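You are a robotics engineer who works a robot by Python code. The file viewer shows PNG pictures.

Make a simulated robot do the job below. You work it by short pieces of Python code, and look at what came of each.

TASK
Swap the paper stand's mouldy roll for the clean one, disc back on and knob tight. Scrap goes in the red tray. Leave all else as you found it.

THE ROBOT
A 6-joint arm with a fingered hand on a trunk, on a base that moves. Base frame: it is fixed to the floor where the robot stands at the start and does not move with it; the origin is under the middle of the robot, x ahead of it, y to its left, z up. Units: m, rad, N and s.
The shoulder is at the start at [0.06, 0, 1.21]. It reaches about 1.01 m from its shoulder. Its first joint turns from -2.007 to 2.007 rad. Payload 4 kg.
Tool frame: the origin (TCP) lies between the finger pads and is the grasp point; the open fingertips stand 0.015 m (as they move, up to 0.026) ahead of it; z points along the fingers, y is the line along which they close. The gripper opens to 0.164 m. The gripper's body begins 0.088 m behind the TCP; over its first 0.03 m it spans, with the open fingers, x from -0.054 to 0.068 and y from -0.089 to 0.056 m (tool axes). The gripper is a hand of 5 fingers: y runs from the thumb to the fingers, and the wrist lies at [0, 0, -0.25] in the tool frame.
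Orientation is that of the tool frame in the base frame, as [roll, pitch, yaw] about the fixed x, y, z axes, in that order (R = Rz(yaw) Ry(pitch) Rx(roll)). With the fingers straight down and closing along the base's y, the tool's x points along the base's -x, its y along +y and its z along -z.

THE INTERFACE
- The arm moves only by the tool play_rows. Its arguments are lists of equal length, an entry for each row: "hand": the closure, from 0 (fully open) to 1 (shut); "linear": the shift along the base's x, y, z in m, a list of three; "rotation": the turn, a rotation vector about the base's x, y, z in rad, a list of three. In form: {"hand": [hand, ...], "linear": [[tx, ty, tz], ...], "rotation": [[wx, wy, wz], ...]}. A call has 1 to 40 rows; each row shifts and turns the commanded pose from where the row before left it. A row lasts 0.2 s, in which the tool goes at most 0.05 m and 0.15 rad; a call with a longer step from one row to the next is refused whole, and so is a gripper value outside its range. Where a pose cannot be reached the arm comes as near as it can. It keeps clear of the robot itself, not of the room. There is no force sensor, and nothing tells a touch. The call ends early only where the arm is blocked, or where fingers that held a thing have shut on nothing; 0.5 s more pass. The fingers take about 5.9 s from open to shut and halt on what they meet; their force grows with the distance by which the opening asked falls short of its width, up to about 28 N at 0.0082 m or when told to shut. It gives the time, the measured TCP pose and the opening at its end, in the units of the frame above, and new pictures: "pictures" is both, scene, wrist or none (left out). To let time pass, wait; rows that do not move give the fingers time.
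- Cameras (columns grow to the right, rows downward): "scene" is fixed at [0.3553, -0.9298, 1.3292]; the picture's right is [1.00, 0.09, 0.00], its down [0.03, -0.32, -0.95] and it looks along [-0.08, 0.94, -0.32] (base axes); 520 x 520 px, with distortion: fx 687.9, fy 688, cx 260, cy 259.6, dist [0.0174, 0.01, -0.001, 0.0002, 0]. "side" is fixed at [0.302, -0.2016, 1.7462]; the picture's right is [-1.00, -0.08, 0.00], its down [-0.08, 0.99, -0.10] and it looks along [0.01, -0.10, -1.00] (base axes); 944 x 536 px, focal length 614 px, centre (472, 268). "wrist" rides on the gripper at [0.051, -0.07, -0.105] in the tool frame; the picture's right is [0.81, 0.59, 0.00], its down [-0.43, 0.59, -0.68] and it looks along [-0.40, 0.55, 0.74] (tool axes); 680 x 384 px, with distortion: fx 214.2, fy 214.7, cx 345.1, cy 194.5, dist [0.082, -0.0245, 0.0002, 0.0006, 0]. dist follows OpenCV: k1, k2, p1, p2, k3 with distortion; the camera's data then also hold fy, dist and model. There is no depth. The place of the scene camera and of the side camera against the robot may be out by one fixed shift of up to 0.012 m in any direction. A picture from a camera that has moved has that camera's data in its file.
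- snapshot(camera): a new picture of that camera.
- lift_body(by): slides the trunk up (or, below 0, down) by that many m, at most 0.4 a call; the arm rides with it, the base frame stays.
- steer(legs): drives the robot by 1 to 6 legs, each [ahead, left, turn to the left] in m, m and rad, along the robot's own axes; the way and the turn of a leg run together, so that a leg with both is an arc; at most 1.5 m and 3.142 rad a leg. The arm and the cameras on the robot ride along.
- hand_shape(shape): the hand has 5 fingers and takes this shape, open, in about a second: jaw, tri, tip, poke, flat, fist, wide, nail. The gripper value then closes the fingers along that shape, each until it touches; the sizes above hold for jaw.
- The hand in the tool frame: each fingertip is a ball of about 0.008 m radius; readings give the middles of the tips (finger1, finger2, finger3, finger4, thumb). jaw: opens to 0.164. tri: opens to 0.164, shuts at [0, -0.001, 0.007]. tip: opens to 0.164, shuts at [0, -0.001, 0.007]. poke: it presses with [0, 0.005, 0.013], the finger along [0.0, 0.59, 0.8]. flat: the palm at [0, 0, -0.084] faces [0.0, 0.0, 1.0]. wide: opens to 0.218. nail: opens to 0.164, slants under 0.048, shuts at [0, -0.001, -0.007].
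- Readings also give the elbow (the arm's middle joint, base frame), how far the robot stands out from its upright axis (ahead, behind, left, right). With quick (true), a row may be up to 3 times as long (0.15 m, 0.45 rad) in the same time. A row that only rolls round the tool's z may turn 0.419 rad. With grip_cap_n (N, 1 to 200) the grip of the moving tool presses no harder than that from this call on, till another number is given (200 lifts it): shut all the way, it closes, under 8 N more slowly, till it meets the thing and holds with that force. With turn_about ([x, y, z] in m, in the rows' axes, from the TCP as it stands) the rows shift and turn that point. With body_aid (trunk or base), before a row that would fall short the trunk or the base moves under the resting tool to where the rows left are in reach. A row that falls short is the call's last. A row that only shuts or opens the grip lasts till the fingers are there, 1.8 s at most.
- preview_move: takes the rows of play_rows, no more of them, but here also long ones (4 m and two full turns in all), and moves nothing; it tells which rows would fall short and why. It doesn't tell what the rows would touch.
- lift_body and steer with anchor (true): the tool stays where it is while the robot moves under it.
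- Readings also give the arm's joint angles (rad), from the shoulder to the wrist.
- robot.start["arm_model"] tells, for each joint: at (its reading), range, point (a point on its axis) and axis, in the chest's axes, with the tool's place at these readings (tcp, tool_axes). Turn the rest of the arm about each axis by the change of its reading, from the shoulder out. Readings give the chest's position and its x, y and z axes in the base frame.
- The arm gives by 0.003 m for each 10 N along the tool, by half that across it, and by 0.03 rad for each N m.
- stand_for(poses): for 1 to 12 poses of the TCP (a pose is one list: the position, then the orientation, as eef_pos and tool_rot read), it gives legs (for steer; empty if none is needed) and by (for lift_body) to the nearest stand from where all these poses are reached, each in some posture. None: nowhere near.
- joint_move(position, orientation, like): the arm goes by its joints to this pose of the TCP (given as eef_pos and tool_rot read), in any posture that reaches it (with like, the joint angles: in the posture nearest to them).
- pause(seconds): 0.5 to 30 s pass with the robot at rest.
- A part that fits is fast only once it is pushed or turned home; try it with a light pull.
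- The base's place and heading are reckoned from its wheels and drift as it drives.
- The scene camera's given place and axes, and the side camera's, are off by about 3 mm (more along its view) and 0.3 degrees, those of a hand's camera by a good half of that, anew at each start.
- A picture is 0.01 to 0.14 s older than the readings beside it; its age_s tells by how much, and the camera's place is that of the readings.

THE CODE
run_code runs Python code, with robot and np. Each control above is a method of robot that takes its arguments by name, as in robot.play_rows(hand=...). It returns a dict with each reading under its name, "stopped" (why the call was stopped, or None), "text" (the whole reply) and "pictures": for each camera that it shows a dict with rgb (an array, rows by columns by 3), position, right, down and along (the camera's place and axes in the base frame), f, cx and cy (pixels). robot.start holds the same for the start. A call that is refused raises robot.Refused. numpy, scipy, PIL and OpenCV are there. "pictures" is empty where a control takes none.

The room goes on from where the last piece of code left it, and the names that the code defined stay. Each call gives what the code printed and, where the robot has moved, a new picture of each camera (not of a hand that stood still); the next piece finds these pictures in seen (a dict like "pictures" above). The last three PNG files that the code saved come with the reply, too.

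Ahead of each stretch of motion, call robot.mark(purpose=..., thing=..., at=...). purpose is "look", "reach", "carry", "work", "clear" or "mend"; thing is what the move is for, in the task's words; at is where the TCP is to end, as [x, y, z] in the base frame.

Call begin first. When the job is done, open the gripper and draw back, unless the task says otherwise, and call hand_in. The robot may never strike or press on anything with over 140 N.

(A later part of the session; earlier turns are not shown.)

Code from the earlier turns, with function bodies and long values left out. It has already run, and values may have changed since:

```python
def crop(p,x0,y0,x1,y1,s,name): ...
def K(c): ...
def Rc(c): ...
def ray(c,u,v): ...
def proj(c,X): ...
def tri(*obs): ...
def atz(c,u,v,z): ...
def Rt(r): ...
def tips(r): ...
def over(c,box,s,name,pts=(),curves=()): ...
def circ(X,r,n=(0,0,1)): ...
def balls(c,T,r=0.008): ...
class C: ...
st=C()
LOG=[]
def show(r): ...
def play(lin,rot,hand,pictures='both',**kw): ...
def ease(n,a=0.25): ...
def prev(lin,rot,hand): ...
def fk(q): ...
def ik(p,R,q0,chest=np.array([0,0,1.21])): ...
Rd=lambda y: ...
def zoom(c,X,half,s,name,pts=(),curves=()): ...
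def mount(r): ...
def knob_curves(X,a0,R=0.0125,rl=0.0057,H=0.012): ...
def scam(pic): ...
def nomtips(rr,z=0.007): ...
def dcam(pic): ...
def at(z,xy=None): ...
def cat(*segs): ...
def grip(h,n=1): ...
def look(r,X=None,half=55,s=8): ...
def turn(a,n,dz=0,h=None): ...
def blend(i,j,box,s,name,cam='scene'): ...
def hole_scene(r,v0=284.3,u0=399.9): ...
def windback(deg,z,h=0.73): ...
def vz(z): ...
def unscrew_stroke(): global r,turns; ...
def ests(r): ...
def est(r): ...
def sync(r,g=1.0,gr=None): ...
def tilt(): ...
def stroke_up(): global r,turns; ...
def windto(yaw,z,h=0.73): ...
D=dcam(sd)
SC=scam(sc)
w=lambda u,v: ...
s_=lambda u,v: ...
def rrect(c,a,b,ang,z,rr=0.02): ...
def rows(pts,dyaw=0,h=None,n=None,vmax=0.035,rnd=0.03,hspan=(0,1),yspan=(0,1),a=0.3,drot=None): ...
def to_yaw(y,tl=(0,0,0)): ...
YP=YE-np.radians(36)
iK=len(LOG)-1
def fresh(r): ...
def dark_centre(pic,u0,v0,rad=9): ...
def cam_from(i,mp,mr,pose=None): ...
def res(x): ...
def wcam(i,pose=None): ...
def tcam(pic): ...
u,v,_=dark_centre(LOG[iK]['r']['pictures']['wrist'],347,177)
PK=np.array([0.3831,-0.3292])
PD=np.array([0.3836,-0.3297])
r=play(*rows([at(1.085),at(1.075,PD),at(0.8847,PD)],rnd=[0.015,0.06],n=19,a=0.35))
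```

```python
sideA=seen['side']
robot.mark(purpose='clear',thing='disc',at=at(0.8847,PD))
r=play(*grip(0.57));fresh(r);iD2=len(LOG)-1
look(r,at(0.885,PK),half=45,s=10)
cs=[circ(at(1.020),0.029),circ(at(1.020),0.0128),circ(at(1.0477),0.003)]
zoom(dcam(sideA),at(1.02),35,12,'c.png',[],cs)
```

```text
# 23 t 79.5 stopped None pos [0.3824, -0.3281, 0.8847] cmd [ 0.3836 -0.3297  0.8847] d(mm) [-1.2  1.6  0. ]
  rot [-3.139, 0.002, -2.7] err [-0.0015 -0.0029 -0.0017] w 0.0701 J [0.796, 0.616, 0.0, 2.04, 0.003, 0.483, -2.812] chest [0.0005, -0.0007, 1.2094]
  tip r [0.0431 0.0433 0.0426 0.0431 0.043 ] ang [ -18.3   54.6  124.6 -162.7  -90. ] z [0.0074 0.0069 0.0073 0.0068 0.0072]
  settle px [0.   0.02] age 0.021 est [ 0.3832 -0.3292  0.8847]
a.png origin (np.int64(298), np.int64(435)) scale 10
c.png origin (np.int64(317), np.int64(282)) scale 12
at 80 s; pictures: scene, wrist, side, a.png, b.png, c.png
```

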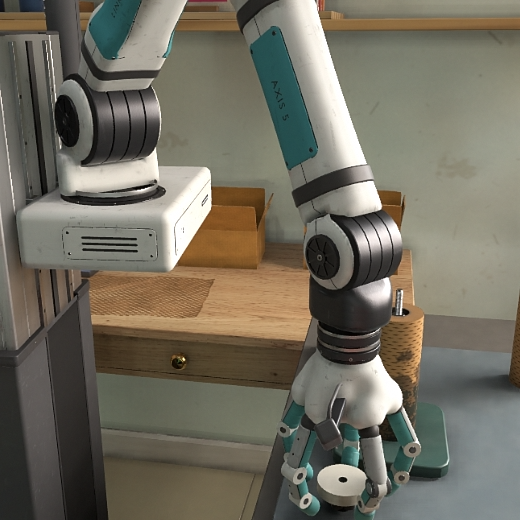

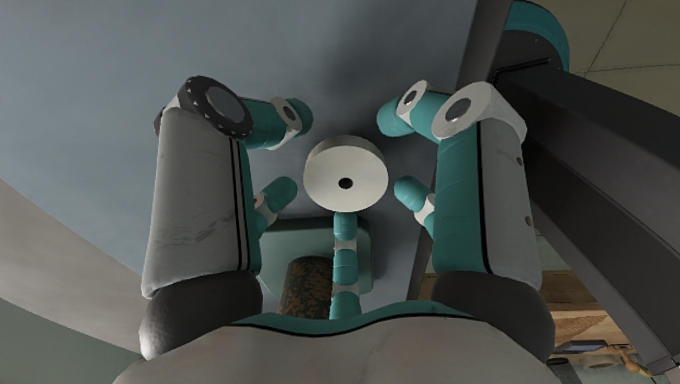

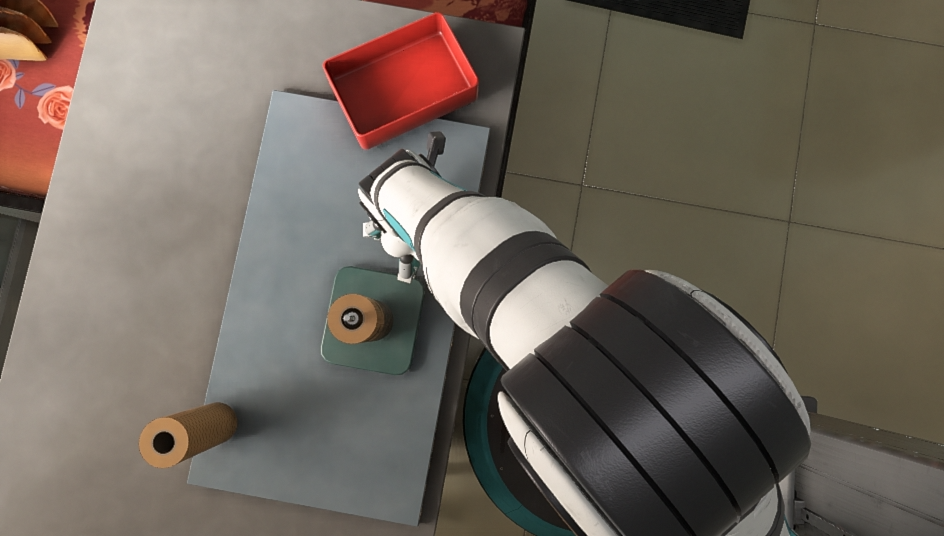

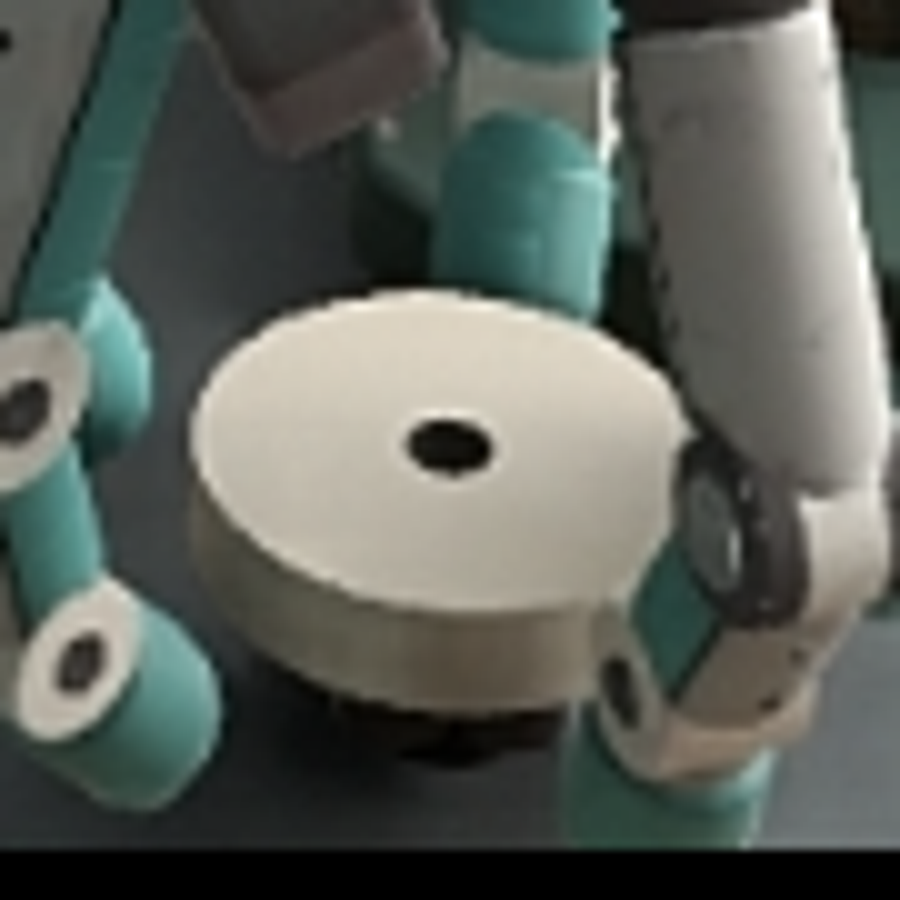

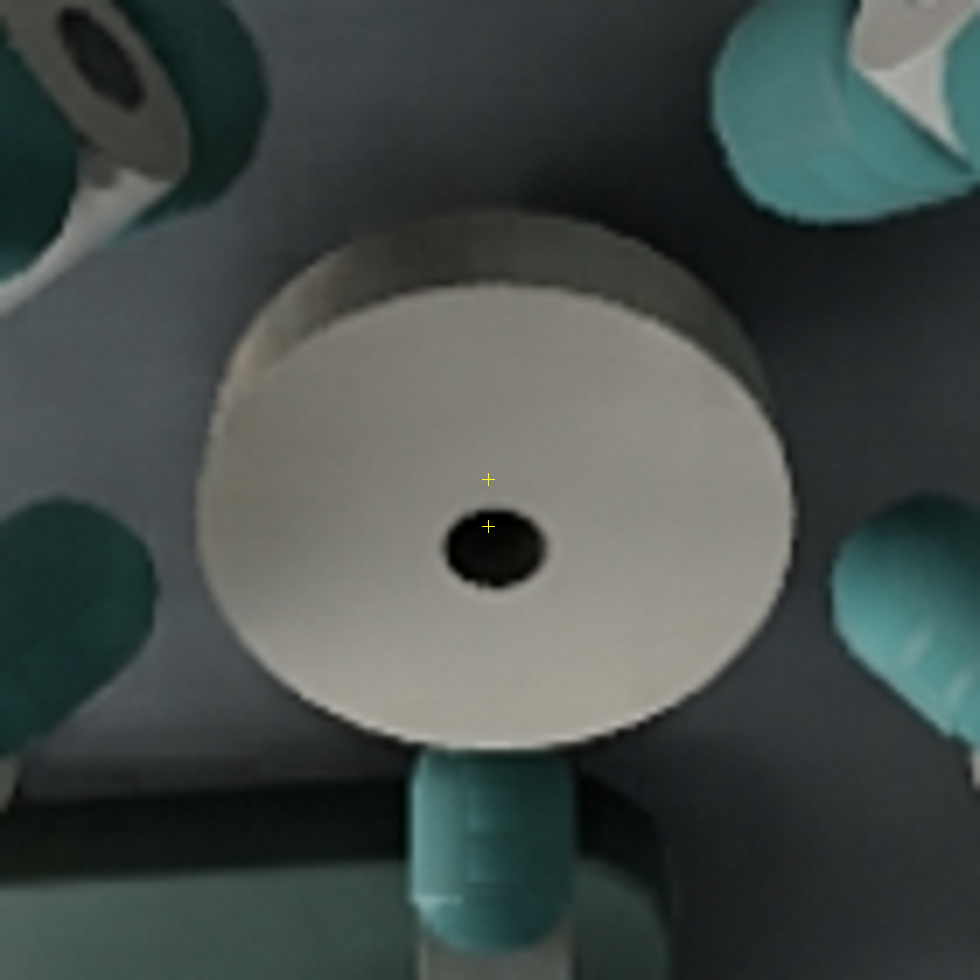

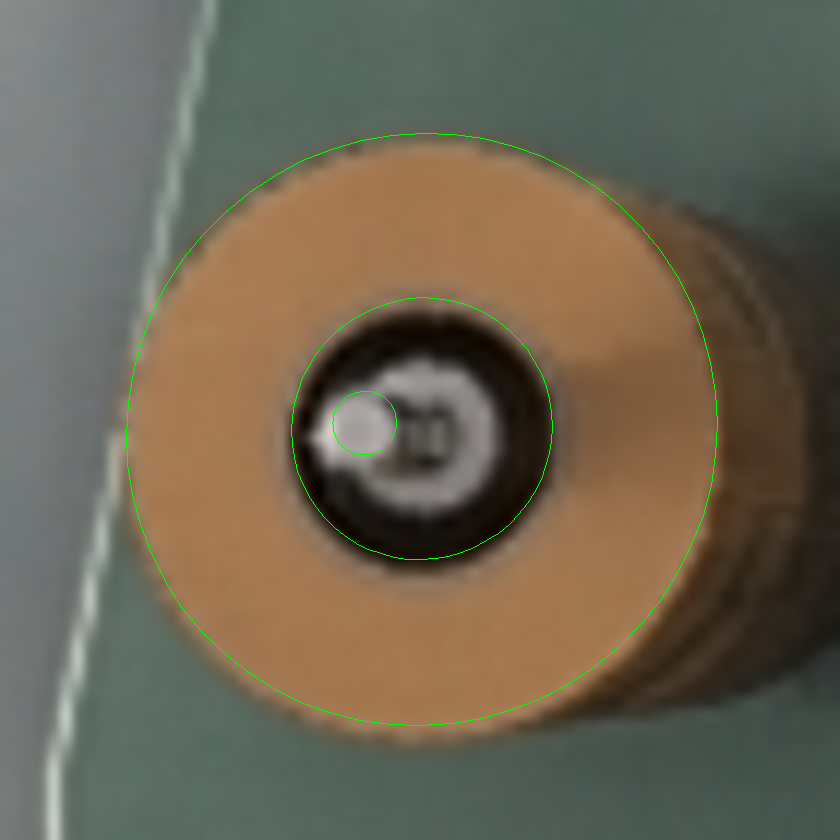

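```python
RX=np.array([0.4430,-0.2013])
robot.mark(purpose='reach',thing='mouldy roll',at=at(1.000,RX))
r=play(*cat(rows([at(1.085,PD),at(1.09,RX),at(1.000,RX)],rnd=[0.06,0.02],h=0.52,hspan=(0.1,0.6),yspan=(0.15,0.7),drot=to_yaw(YP),n=21),grip(0.52),grip(0.80,2)),grip_cap_n=20)
fresh(r);iR0=len(LOG)-1
look(r,at(1.01))
```

```text
# 24 t 85.4 stopped None pos [0.4422, -0.201, 1.0007] cmd [ 0.443  -0.2013  1.    ] d(mm) [-0.8  0.3  0.7]
  rot [3.141, -0.001, 3.13] err [ 0.0006  0.001  -0.0011] w 0.0512 J [0.485, 0.298, 0.0, 2.145, -0.002, 0.7, -2.046] chest [0.0005, 0.0002, 1.2096]
  tip r [0.0328 0.0335 0.0335 0.0332 0.033 ] ang [ -18.3   54.   127.2 -161.2  -89.7] z [0.0072 0.0067 0.0067 0.0064 0.0061]
  settle px [-0.01 -0.03] age 0.043 est [ 0.4424 -0.2016  0.9998]
a.png origin (np.int64(342), np.int64(265)) scale 8
at 85 s; pictures: scene, wrist, side, a.png, b.png
```

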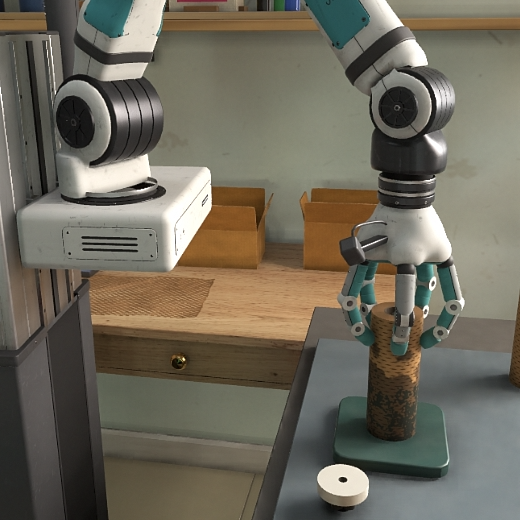

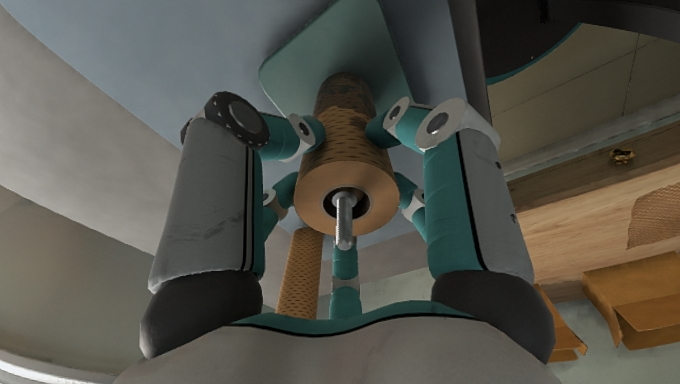

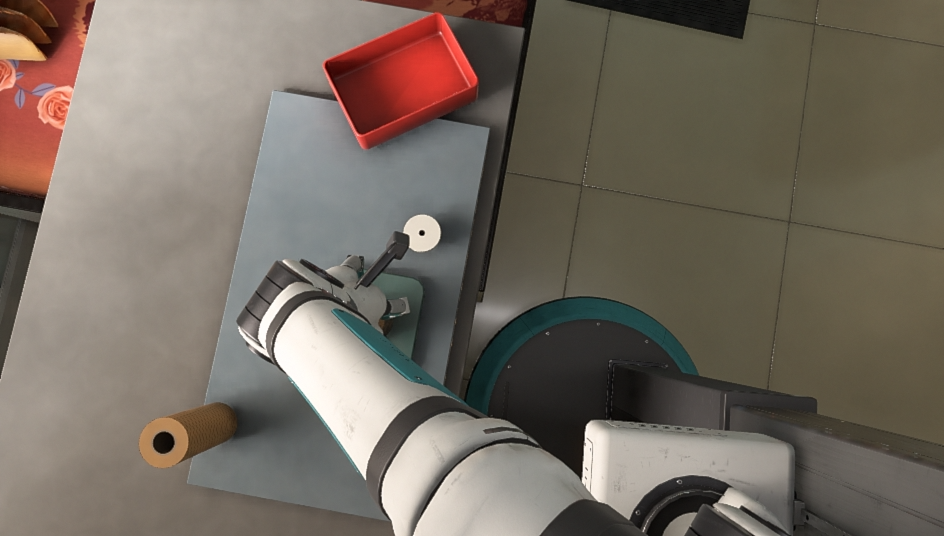

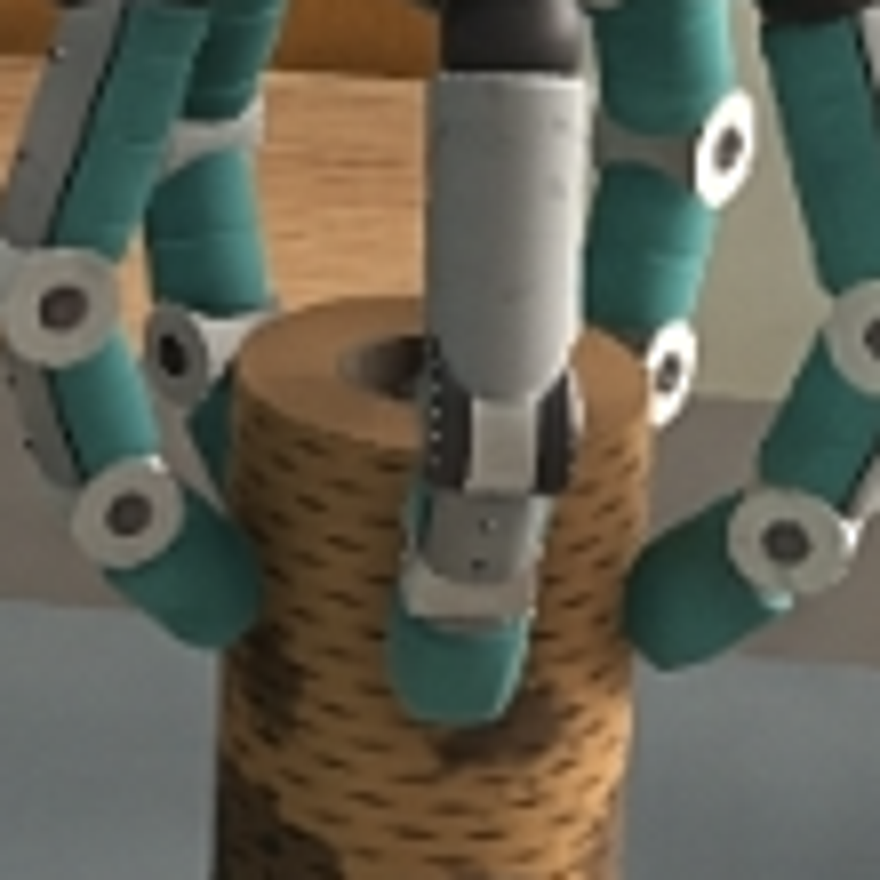

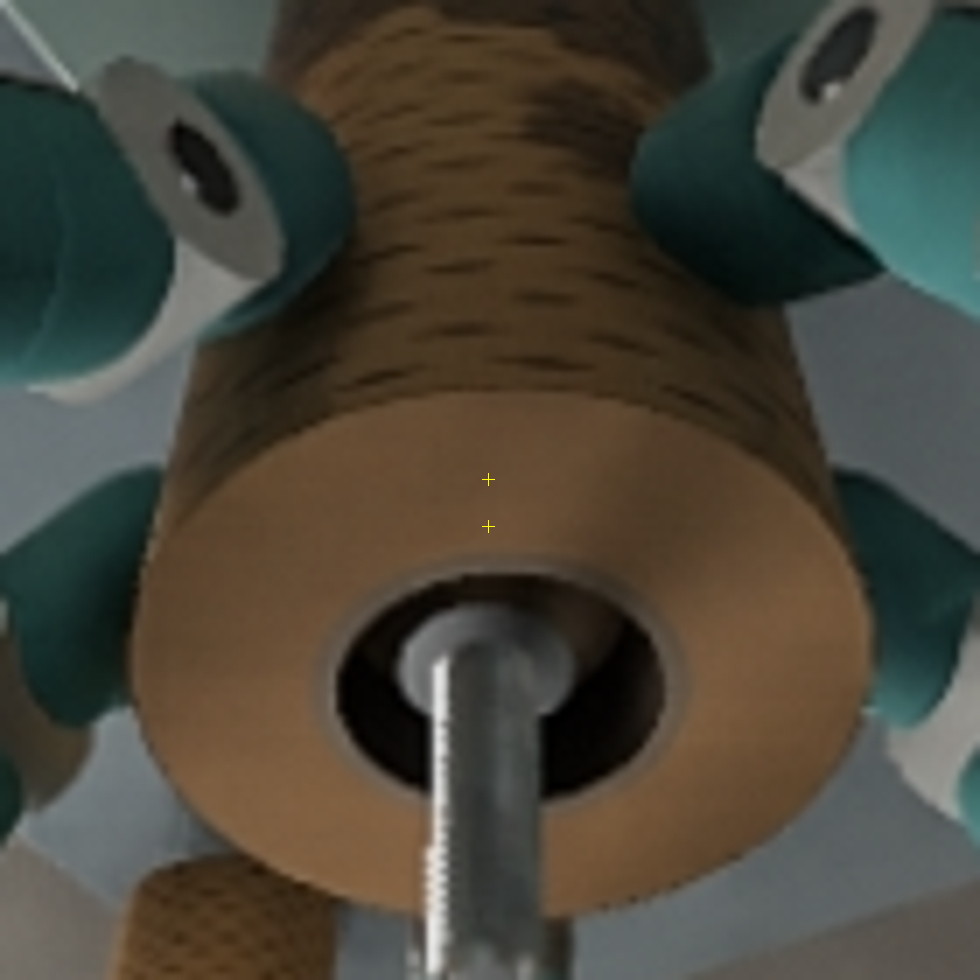

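```python
nT=np.array([-0.011,-0.1165,1]);nT/=np.linalg.norm(nT)
TB=np.array([0.428,-0.552,0.8535]);TT=TB+0.131*nT
robot.mark(purpose='carry',thing='mouldy roll',at=TT.tolist())
r=play(*rows([at(1.200)],n=14,a=0.35));fresh(r);iR1=len(LOG)-1
p=est(r)[0]
cs=[circ(p+[0,0,0.020],0.029),circ(p-[0,0,0.131],0.029),circ(at(1.0477),0.003),circ(at(0.869),0.008)]
over(scam(r['pictures']['scene']),(320,110,480,490),3,'a.png',[],cs)
over(wcam(-1),(275,40,415,245),5,'b.png',[],cs)
```

```text
# 25 t 88.4 stopped None pos [0.4412, -0.2014, 1.2006] cmd [ 0.4431 -0.2021  1.2   ] d(mm) [-1.9  0.7  0.6]
  rot [-3.14, -0.001, 3.13] err [-0.0016  0.001  -0.0011] w 0.0511 J [0.487, 0.005, 0.0, 1.941, -0.002, 1.197, -2.047] chest [0.0001, 0.0004, 1.2096]
  tip r [0.0328 0.0335 0.0335 0.0332 0.033 ] ang [ -18.3   54.   127.2 -162.3  -89.7] z [0.0072 0.0067 0.0067 0.006  0.0061]
  settle px [ 0.02 -0.  ] age 0.021 est [ 0.4423 -0.2023  1.1995]
at 88 s; pictures: scene, wrist, side, a.png, b.png
```

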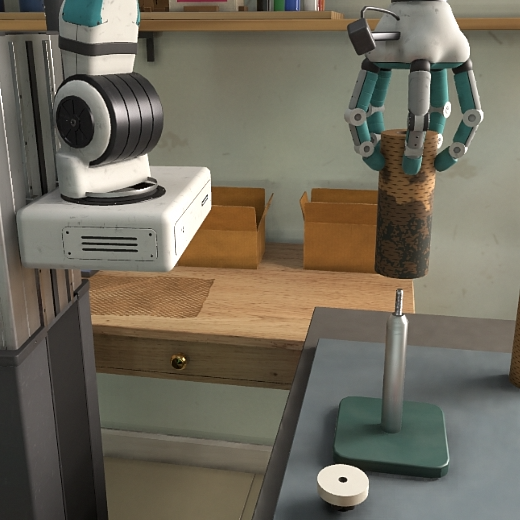

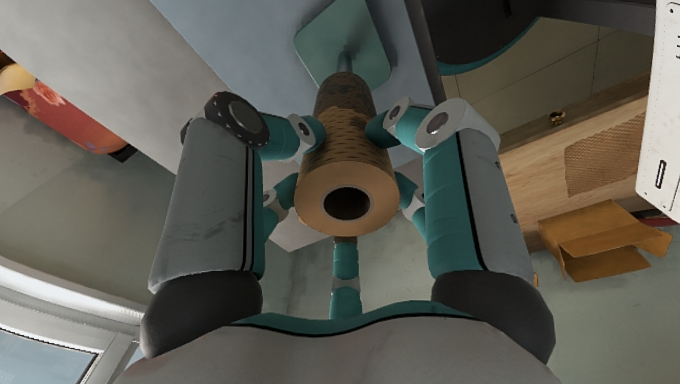

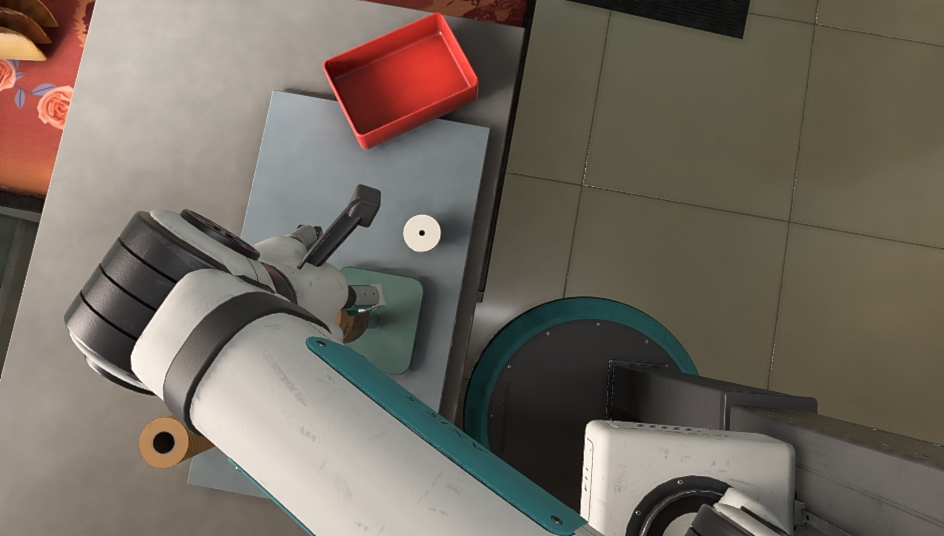

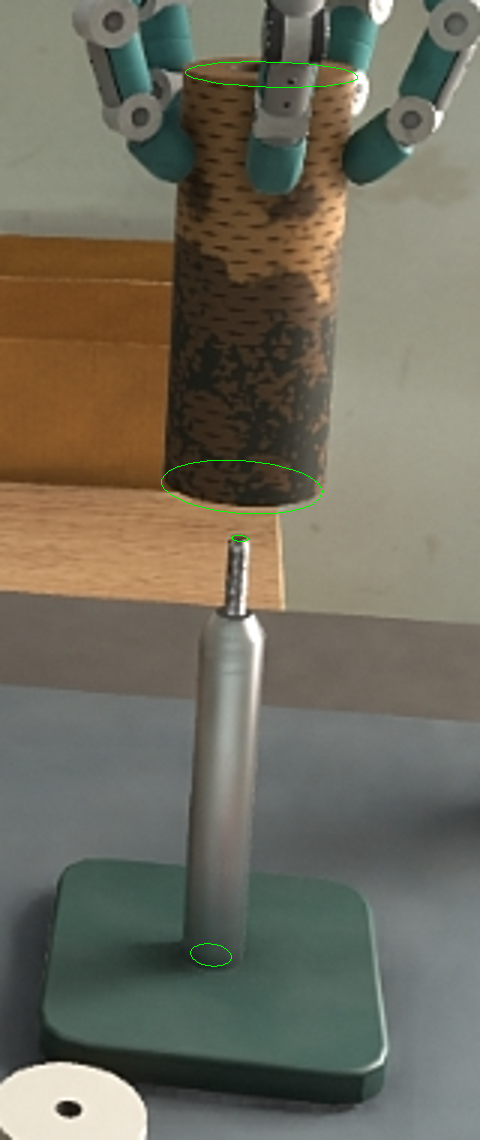

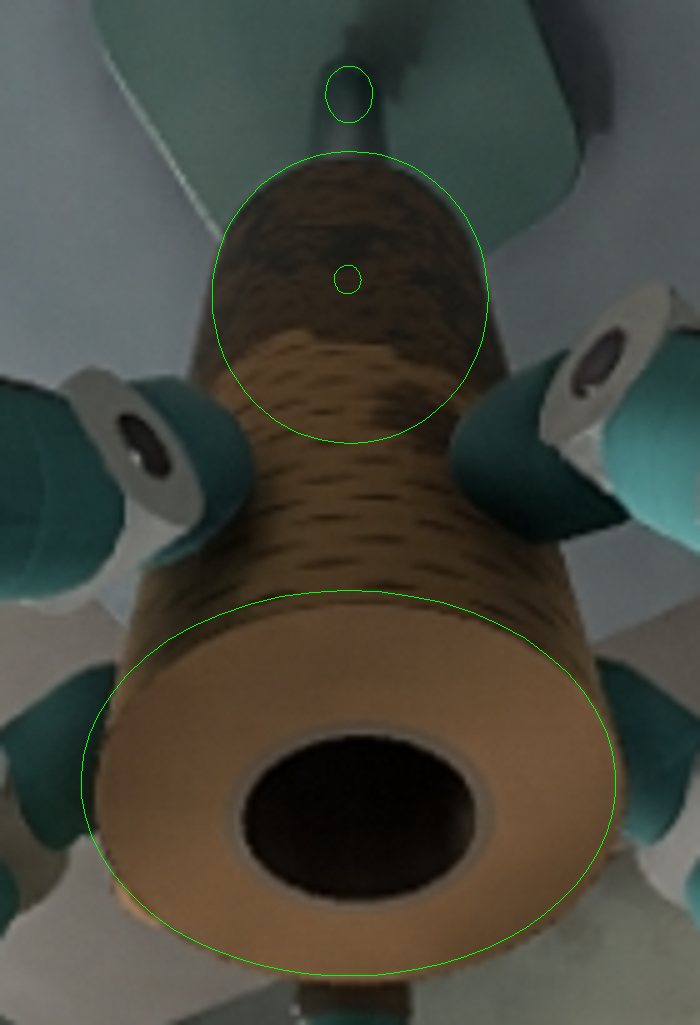

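```python
TT=TB+0.129*nT
tl=np.cross([0,0,1],nT)
seg=rows([[0.44,-0.28,1.195],TT+0.095*nT,TT+0.014*nT],rnd=[0.04,0.04],yspan=(0.4,0.85),drot=to_yaw(YP,tl),n=20,a=0.3)
print(np.round(st.p+np.cumsum(seg[0],0),3)[8:])
pv=robot.preview_move(hand=seg[2].tolist(),linear=seg[0].tolist(),rotation=seg[1].tolist());print(pv['text'])
if pv['text'].startswith('every row'):
    r=play(*seg);fresh(r)
    W=wcam(-1);W['rgb']=np.clip(W['rgb']*1.5,0,255).astype(np.uint8)
    over(W,(0,0,680,384),2,'a.png')
```

```text
[[ 0.434 -0.395  1.149]
 [ 0.433 -0.426  1.137]
 [ 0.431 -0.457  1.124]
 [ 0.43  -0.488  1.112]
 [ 0.428 -0.52   1.099]
 [ 0.427 -0.55   1.086]
 [ 0.426 -0.572  1.065]
 [ 0.426 -0.574  1.04 ]
 [ 0.426 -0.571  1.021]
 [ 0.426 -0.57   1.007]
 [ 0.426 -0.569  0.998]
 [ 0.426 -0.569  0.996]]
every row is in reach
fingertips at the last pose, as now bent (base frame): [[0.394, -0.577, 0.988], [0.406, -0.54, 0.993], [0.446, -0.54, 0.993], [0.457, -0.577, 0.99], [0.425, -0.6, 0.987]]
# 26 t 93.6 stopped None pos [0.4258, -0.5674, 0.9975] cmd [ 0.4264 -0.5685  0.9955] d(mm) [-0.6  1.1  2. ]
  rot [3.028, 0.008, 3.127] err [-0.0022  0.0017 -0.0036] w 0.0515 J [1.025, 0.962, 0.0, 1.038, 0.07, 1.232, -2.606] chest [0.0005, -0.0022, 1.2096]
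  tip r [0.0322 0.0338 0.0347 0.0332 0.0324] ang [ -15.5   54.5  126.  -162.3  -90.9] z [0.0069 0.0074 0.007  0.006  0.0057]
  settle px [0.01 0.  ] age 0.023 est [ 0.4259 -0.5679  0.9966]
at 94 s; pictures: scene, wrist, side, a.png
```

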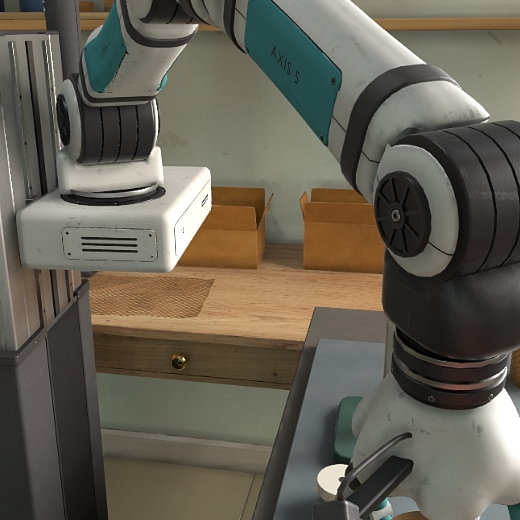

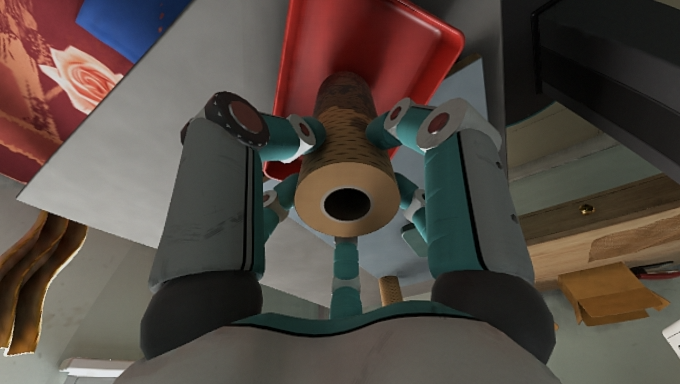

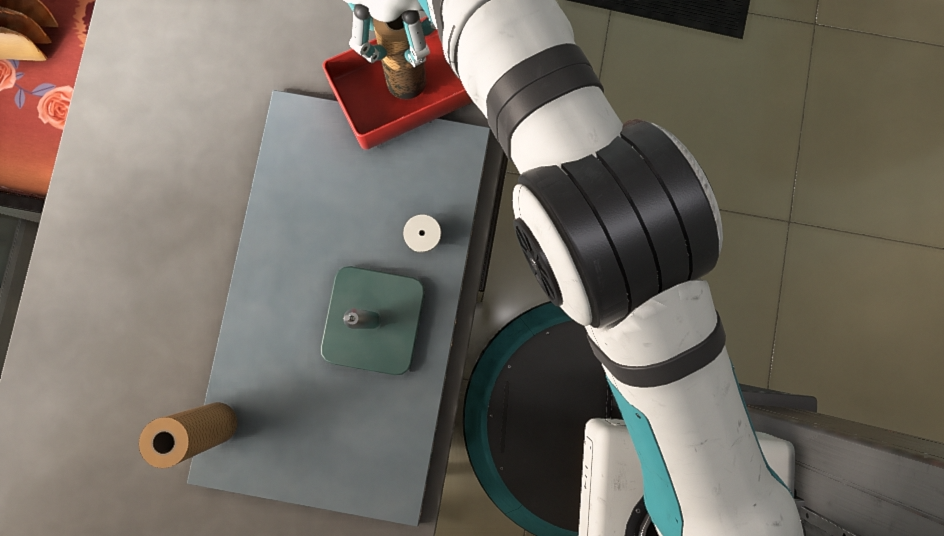

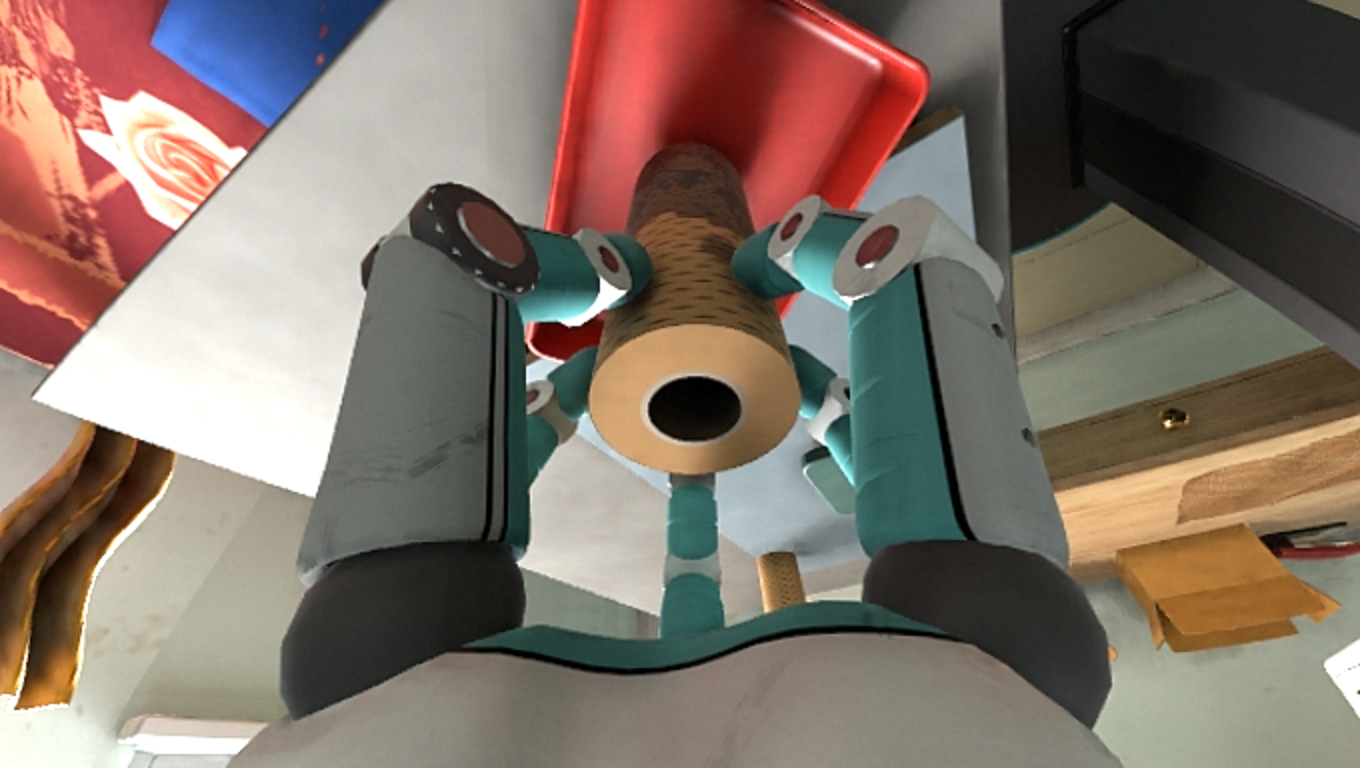

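```python
sideB=seen['side']
r=play(*rows([TT-0.002*nT],n=4));fresh(r)
blend(-2,-1,(240,0,500,250),4,'a.png','wrist')
sdn=robot.snapshot(camera='side')['pictures']['side']
def blend2(a,b,box,s,name):
    a=a['rgb'].mean(2);b=b['rgb'].mean(2);crop(np.clip(np.stack([a,b,b],2)*1.6,0,255).astype(np.uint8),*box,s,name)
blend2(sideB,sdn,(310,0,490,160),6,'b.png')
```

```text
# 27 t 94.7 stopped None pos [0.4267, -0.5661, 0.9823] cmd [ 0.4266 -0.5667  0.9796] d(mm) [0.1 0.6 2.7]
  rot [3.026, 0.01, 3.127] err [-0.0002 -0.0003 -0.0036] w 0.0517 J [1.023, 0.977, 0.0, 1.049, 0.073, 1.208, -2.608] chest [0.0003, -0.002, 1.2097]
  tip r [0.0325 0.0338 0.0347 0.0332 0.0324] ang [ -17.7   54.5  126.  -162.3  -90.9] z [0.0065 0.0074 0.007  0.006  0.0057]
  settle px [-0.02 -0.03] age 0.028 est [ 0.4269 -0.5663  0.9821]
at 95 s; pictures: scene, wrist, side, a.png, b.png
```

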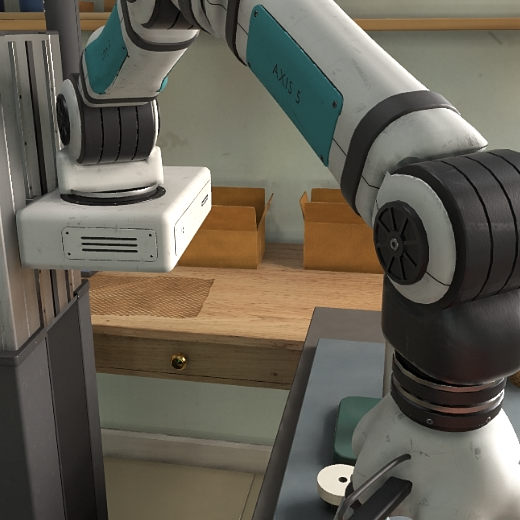

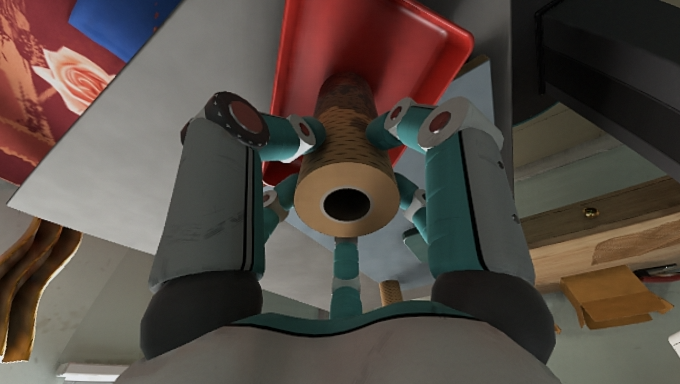

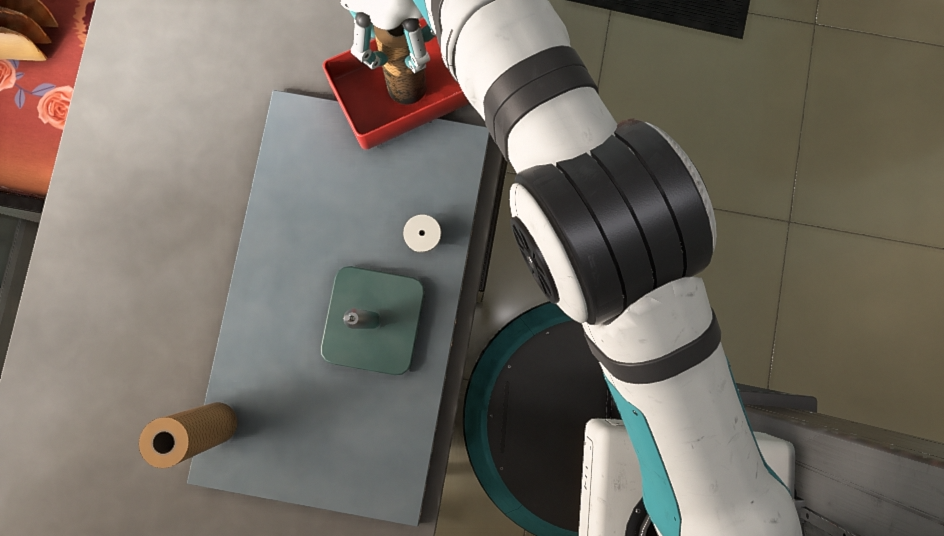

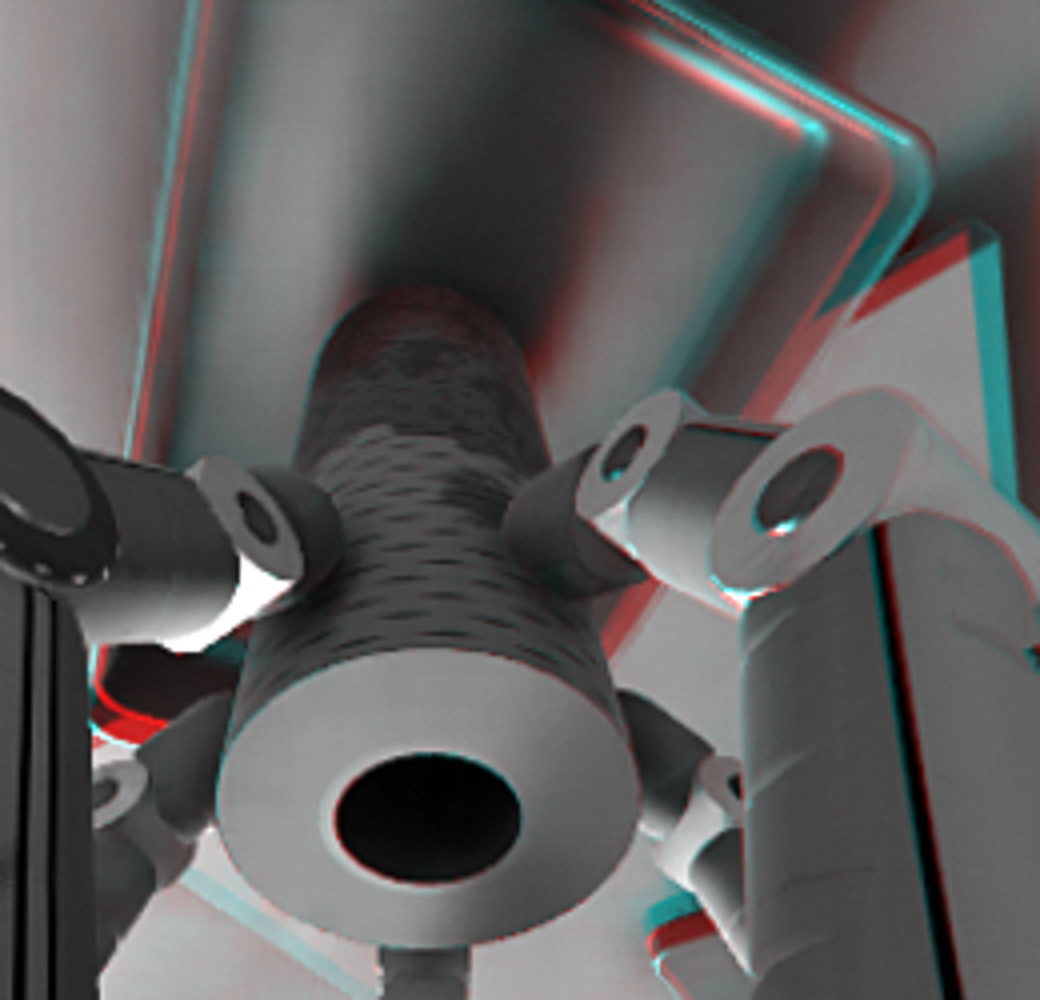

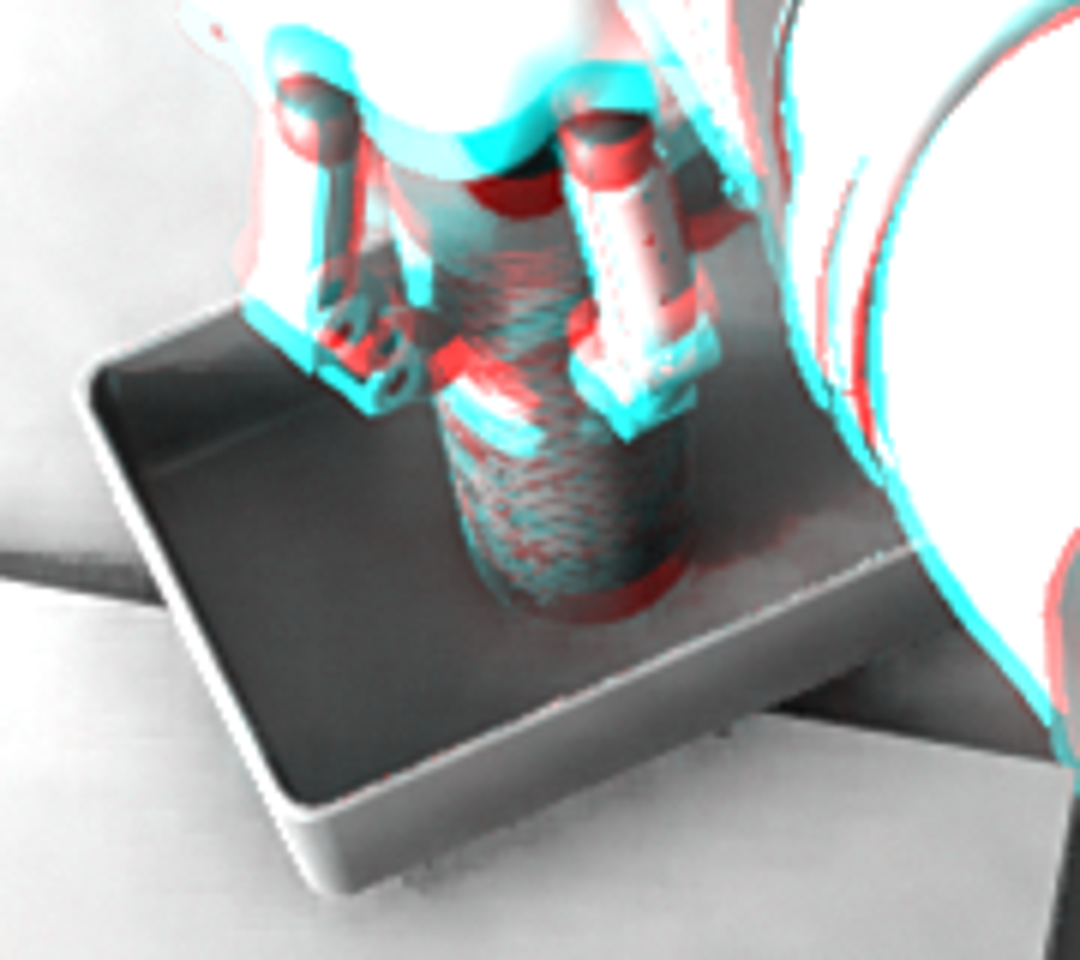

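```python
robot.mark(purpose='clear',thing='mouldy roll',at=(TT+0.07*nT).tolist())
r=play(*grip(0.50));fresh(r)
blend(-2,-1,(240,0,500,250),4,'a.png','wrist')
CT=tri((D,120+306/7-.5,380+439/7-.5),(wcam(5),90+312/7-.5,130+738/7-.5));print('clean top',CT)
print(atz(D,120+306/7-.5,380+439/7-.5,1.005))
```

```text
# 28 t 96.1 stopped None pos [0.4255, -0.5662, 0.9813] cmd [ 0.4266 -0.5667  0.9796] d(mm) [-1.1  0.5  1.7]
  rot [3.028, 0.008, 3.127] err [-0.0022  0.0017 -0.0036] w 0.0817 J [1.021, 0.977, 0.0, 1.049, 0.072, 1.206, -2.606] chest [0.0004, -0.0021, 1.2096]
  tip r [0.0493 0.0479 0.0491 0.049  0.0492] ang [ -17.7   53.5  126.4 -161.7  -89.8] z [0.0063 0.0065 0.0071 0.0066 0.0072]
  settle px [0.01 0.01] age 0.016 est [ 0.4268 -0.566   0.9811]
clean top (array([ 0.6524, -0.0372,  1.0041]), [0.0005, 0.0005])
[ 0.6525 -0.0376  1.005 ]
at 96 s; pictures: scene, wrist, side, a.png
```

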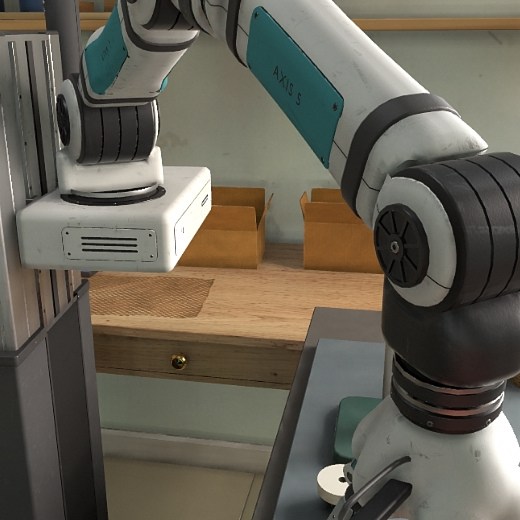

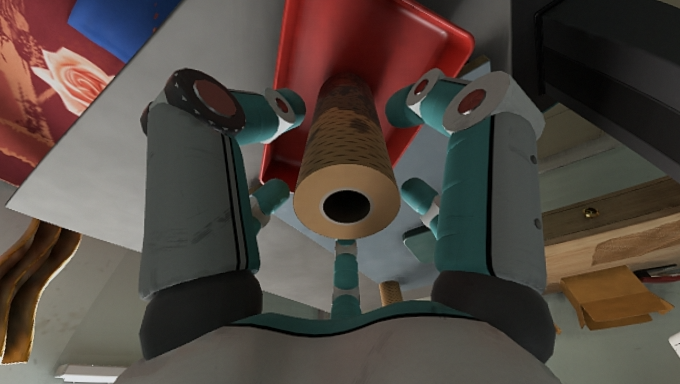

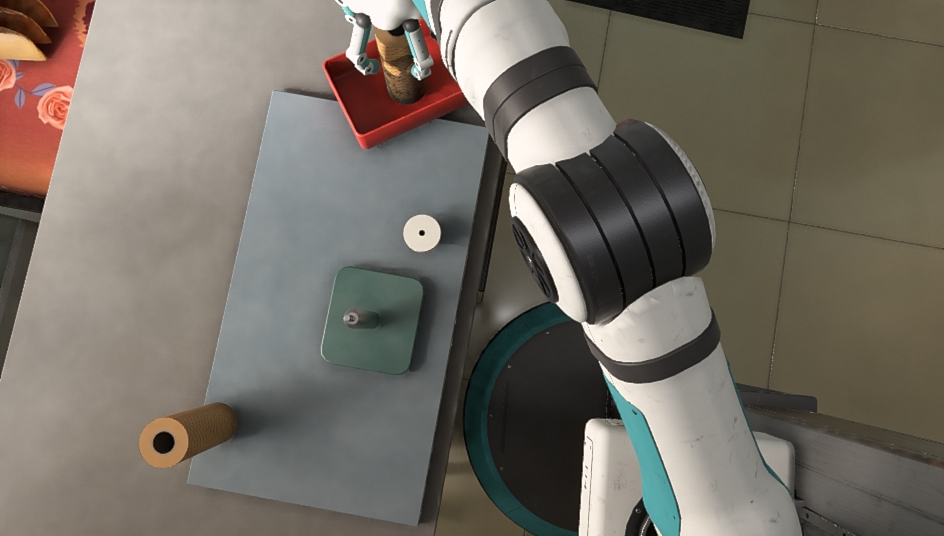

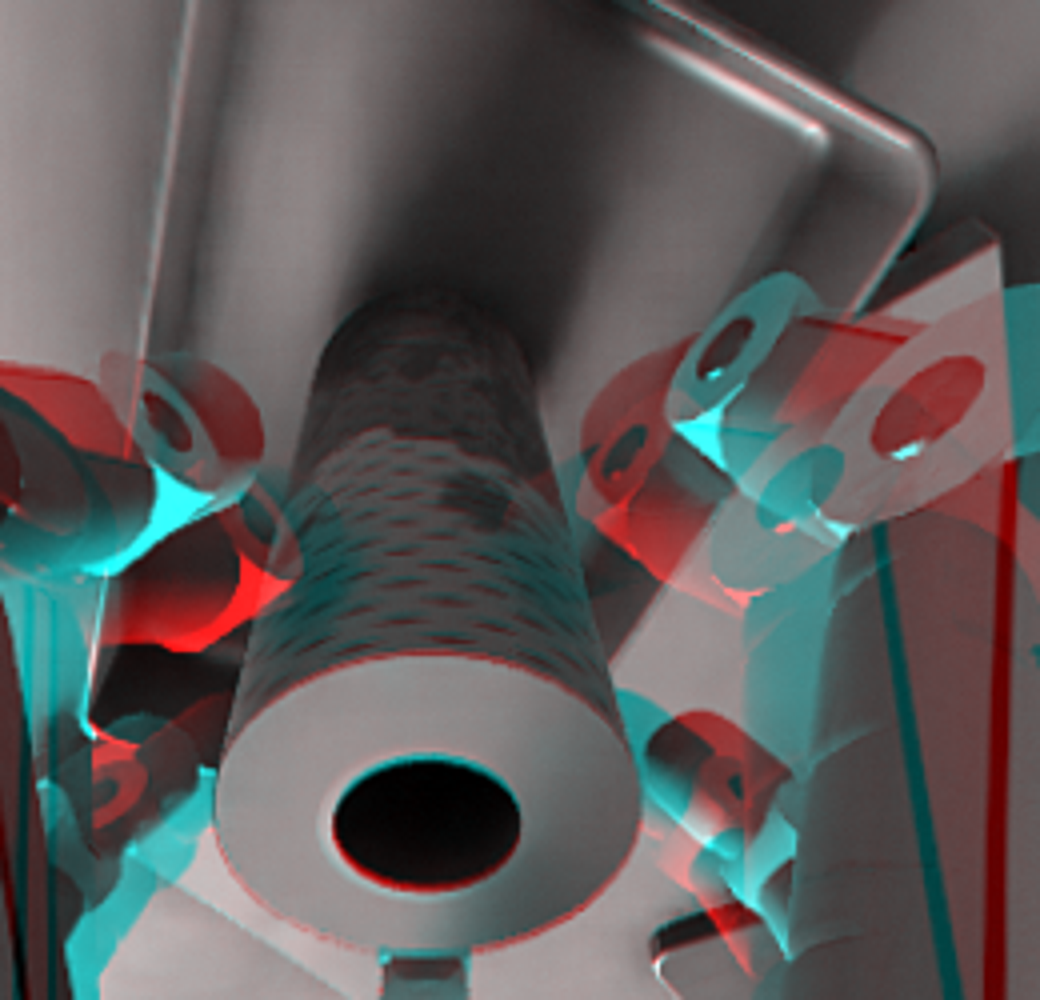

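```python
CX=np.array([0.6524,-0.0375])
robot.mark(purpose='reach',thing='clean roll',at=at(0.985,CX))
seg=rows([TT+0.085*nT,at(1.075,CX),at(1.003,CX)],rnd=[0.035,0.035],yspan=(0.25,0.6),drot=to_yaw(YP),n=26,a=0.3)
print(np.round(st.p+np.cumsum(seg[0],0),3)[[0,1,2,3,4,5,6,-6,-5,-4,-3,-2,-1]])
pv=robot.preview_move(hand=seg[2].tolist(),linear=seg[0].tolist(),rotation=seg[1].tolist());print(pv['text'])
def rollc(c,ztop): return [circ(at(ztop,c),0.0288),circ(at(ztop,c),0.0128),circ(at(ztop-0.15,c),0.0288)]
if pv['text'].startswith('every row'):
    r=play(*seg);fresh(r)
    over(wcam(-1),(275,40,415,245),5,'b.png',[],rollc(CX,1.0045))
```

```text
[[ 0.427 -0.567  0.982]
 [ 0.427 -0.568  0.99 ]
 [ 0.426 -0.569  1.002]
 [ 0.426 -0.571  1.02 ]
 [ 0.426 -0.573  1.042]
 [ 0.433 -0.559  1.064]
 [ 0.446 -0.529  1.067]
 [ 0.65  -0.043  1.065]
 [ 0.652 -0.037  1.043]
 [ 0.652 -0.037  1.026]
 [ 0.652 -0.037  1.013]
 [ 0.652 -0.037  1.006]
 [ 0.652 -0.037  1.003]]
every row is in reach
fingertips at the last pose, as now bent (base frame): [[0.605, -0.051, 0.998], [0.623, 0.003, 0.997], [0.681, 0.003, 0.997], [0.699, -0.052, 0.998], [0.651, -0.086, 0.997]]
# 29 t 102.3 stopped None pos [0.6509, -0.0368, 1.0038] cmd [ 0.6524 -0.0375  1.003 ] d(mm) [-1.5  0.7  0.8]
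  rot [3.14, -0.003, 3.129] err [ 0.0016  0.003  -0.0021] w 0.0822 J [0.065, 0.648, 0.0, 1.569, 0.003, 0.927, -1.623] chest [0.0028, -0.0, 1.2094]
  tip r [0.0493 0.0486 0.0491 0.049  0.0492] ang [ -17.7   54.1  126.4 -161.7  -89.8] z [0.0063 0.0069 0.0071 0.0066 0.0072]
  settle px [-0.   -0.01] age 0.023 est [ 0.6513 -0.0374  1.0032]
at 102 s; pictures: scene, wrist, side, b.png
```

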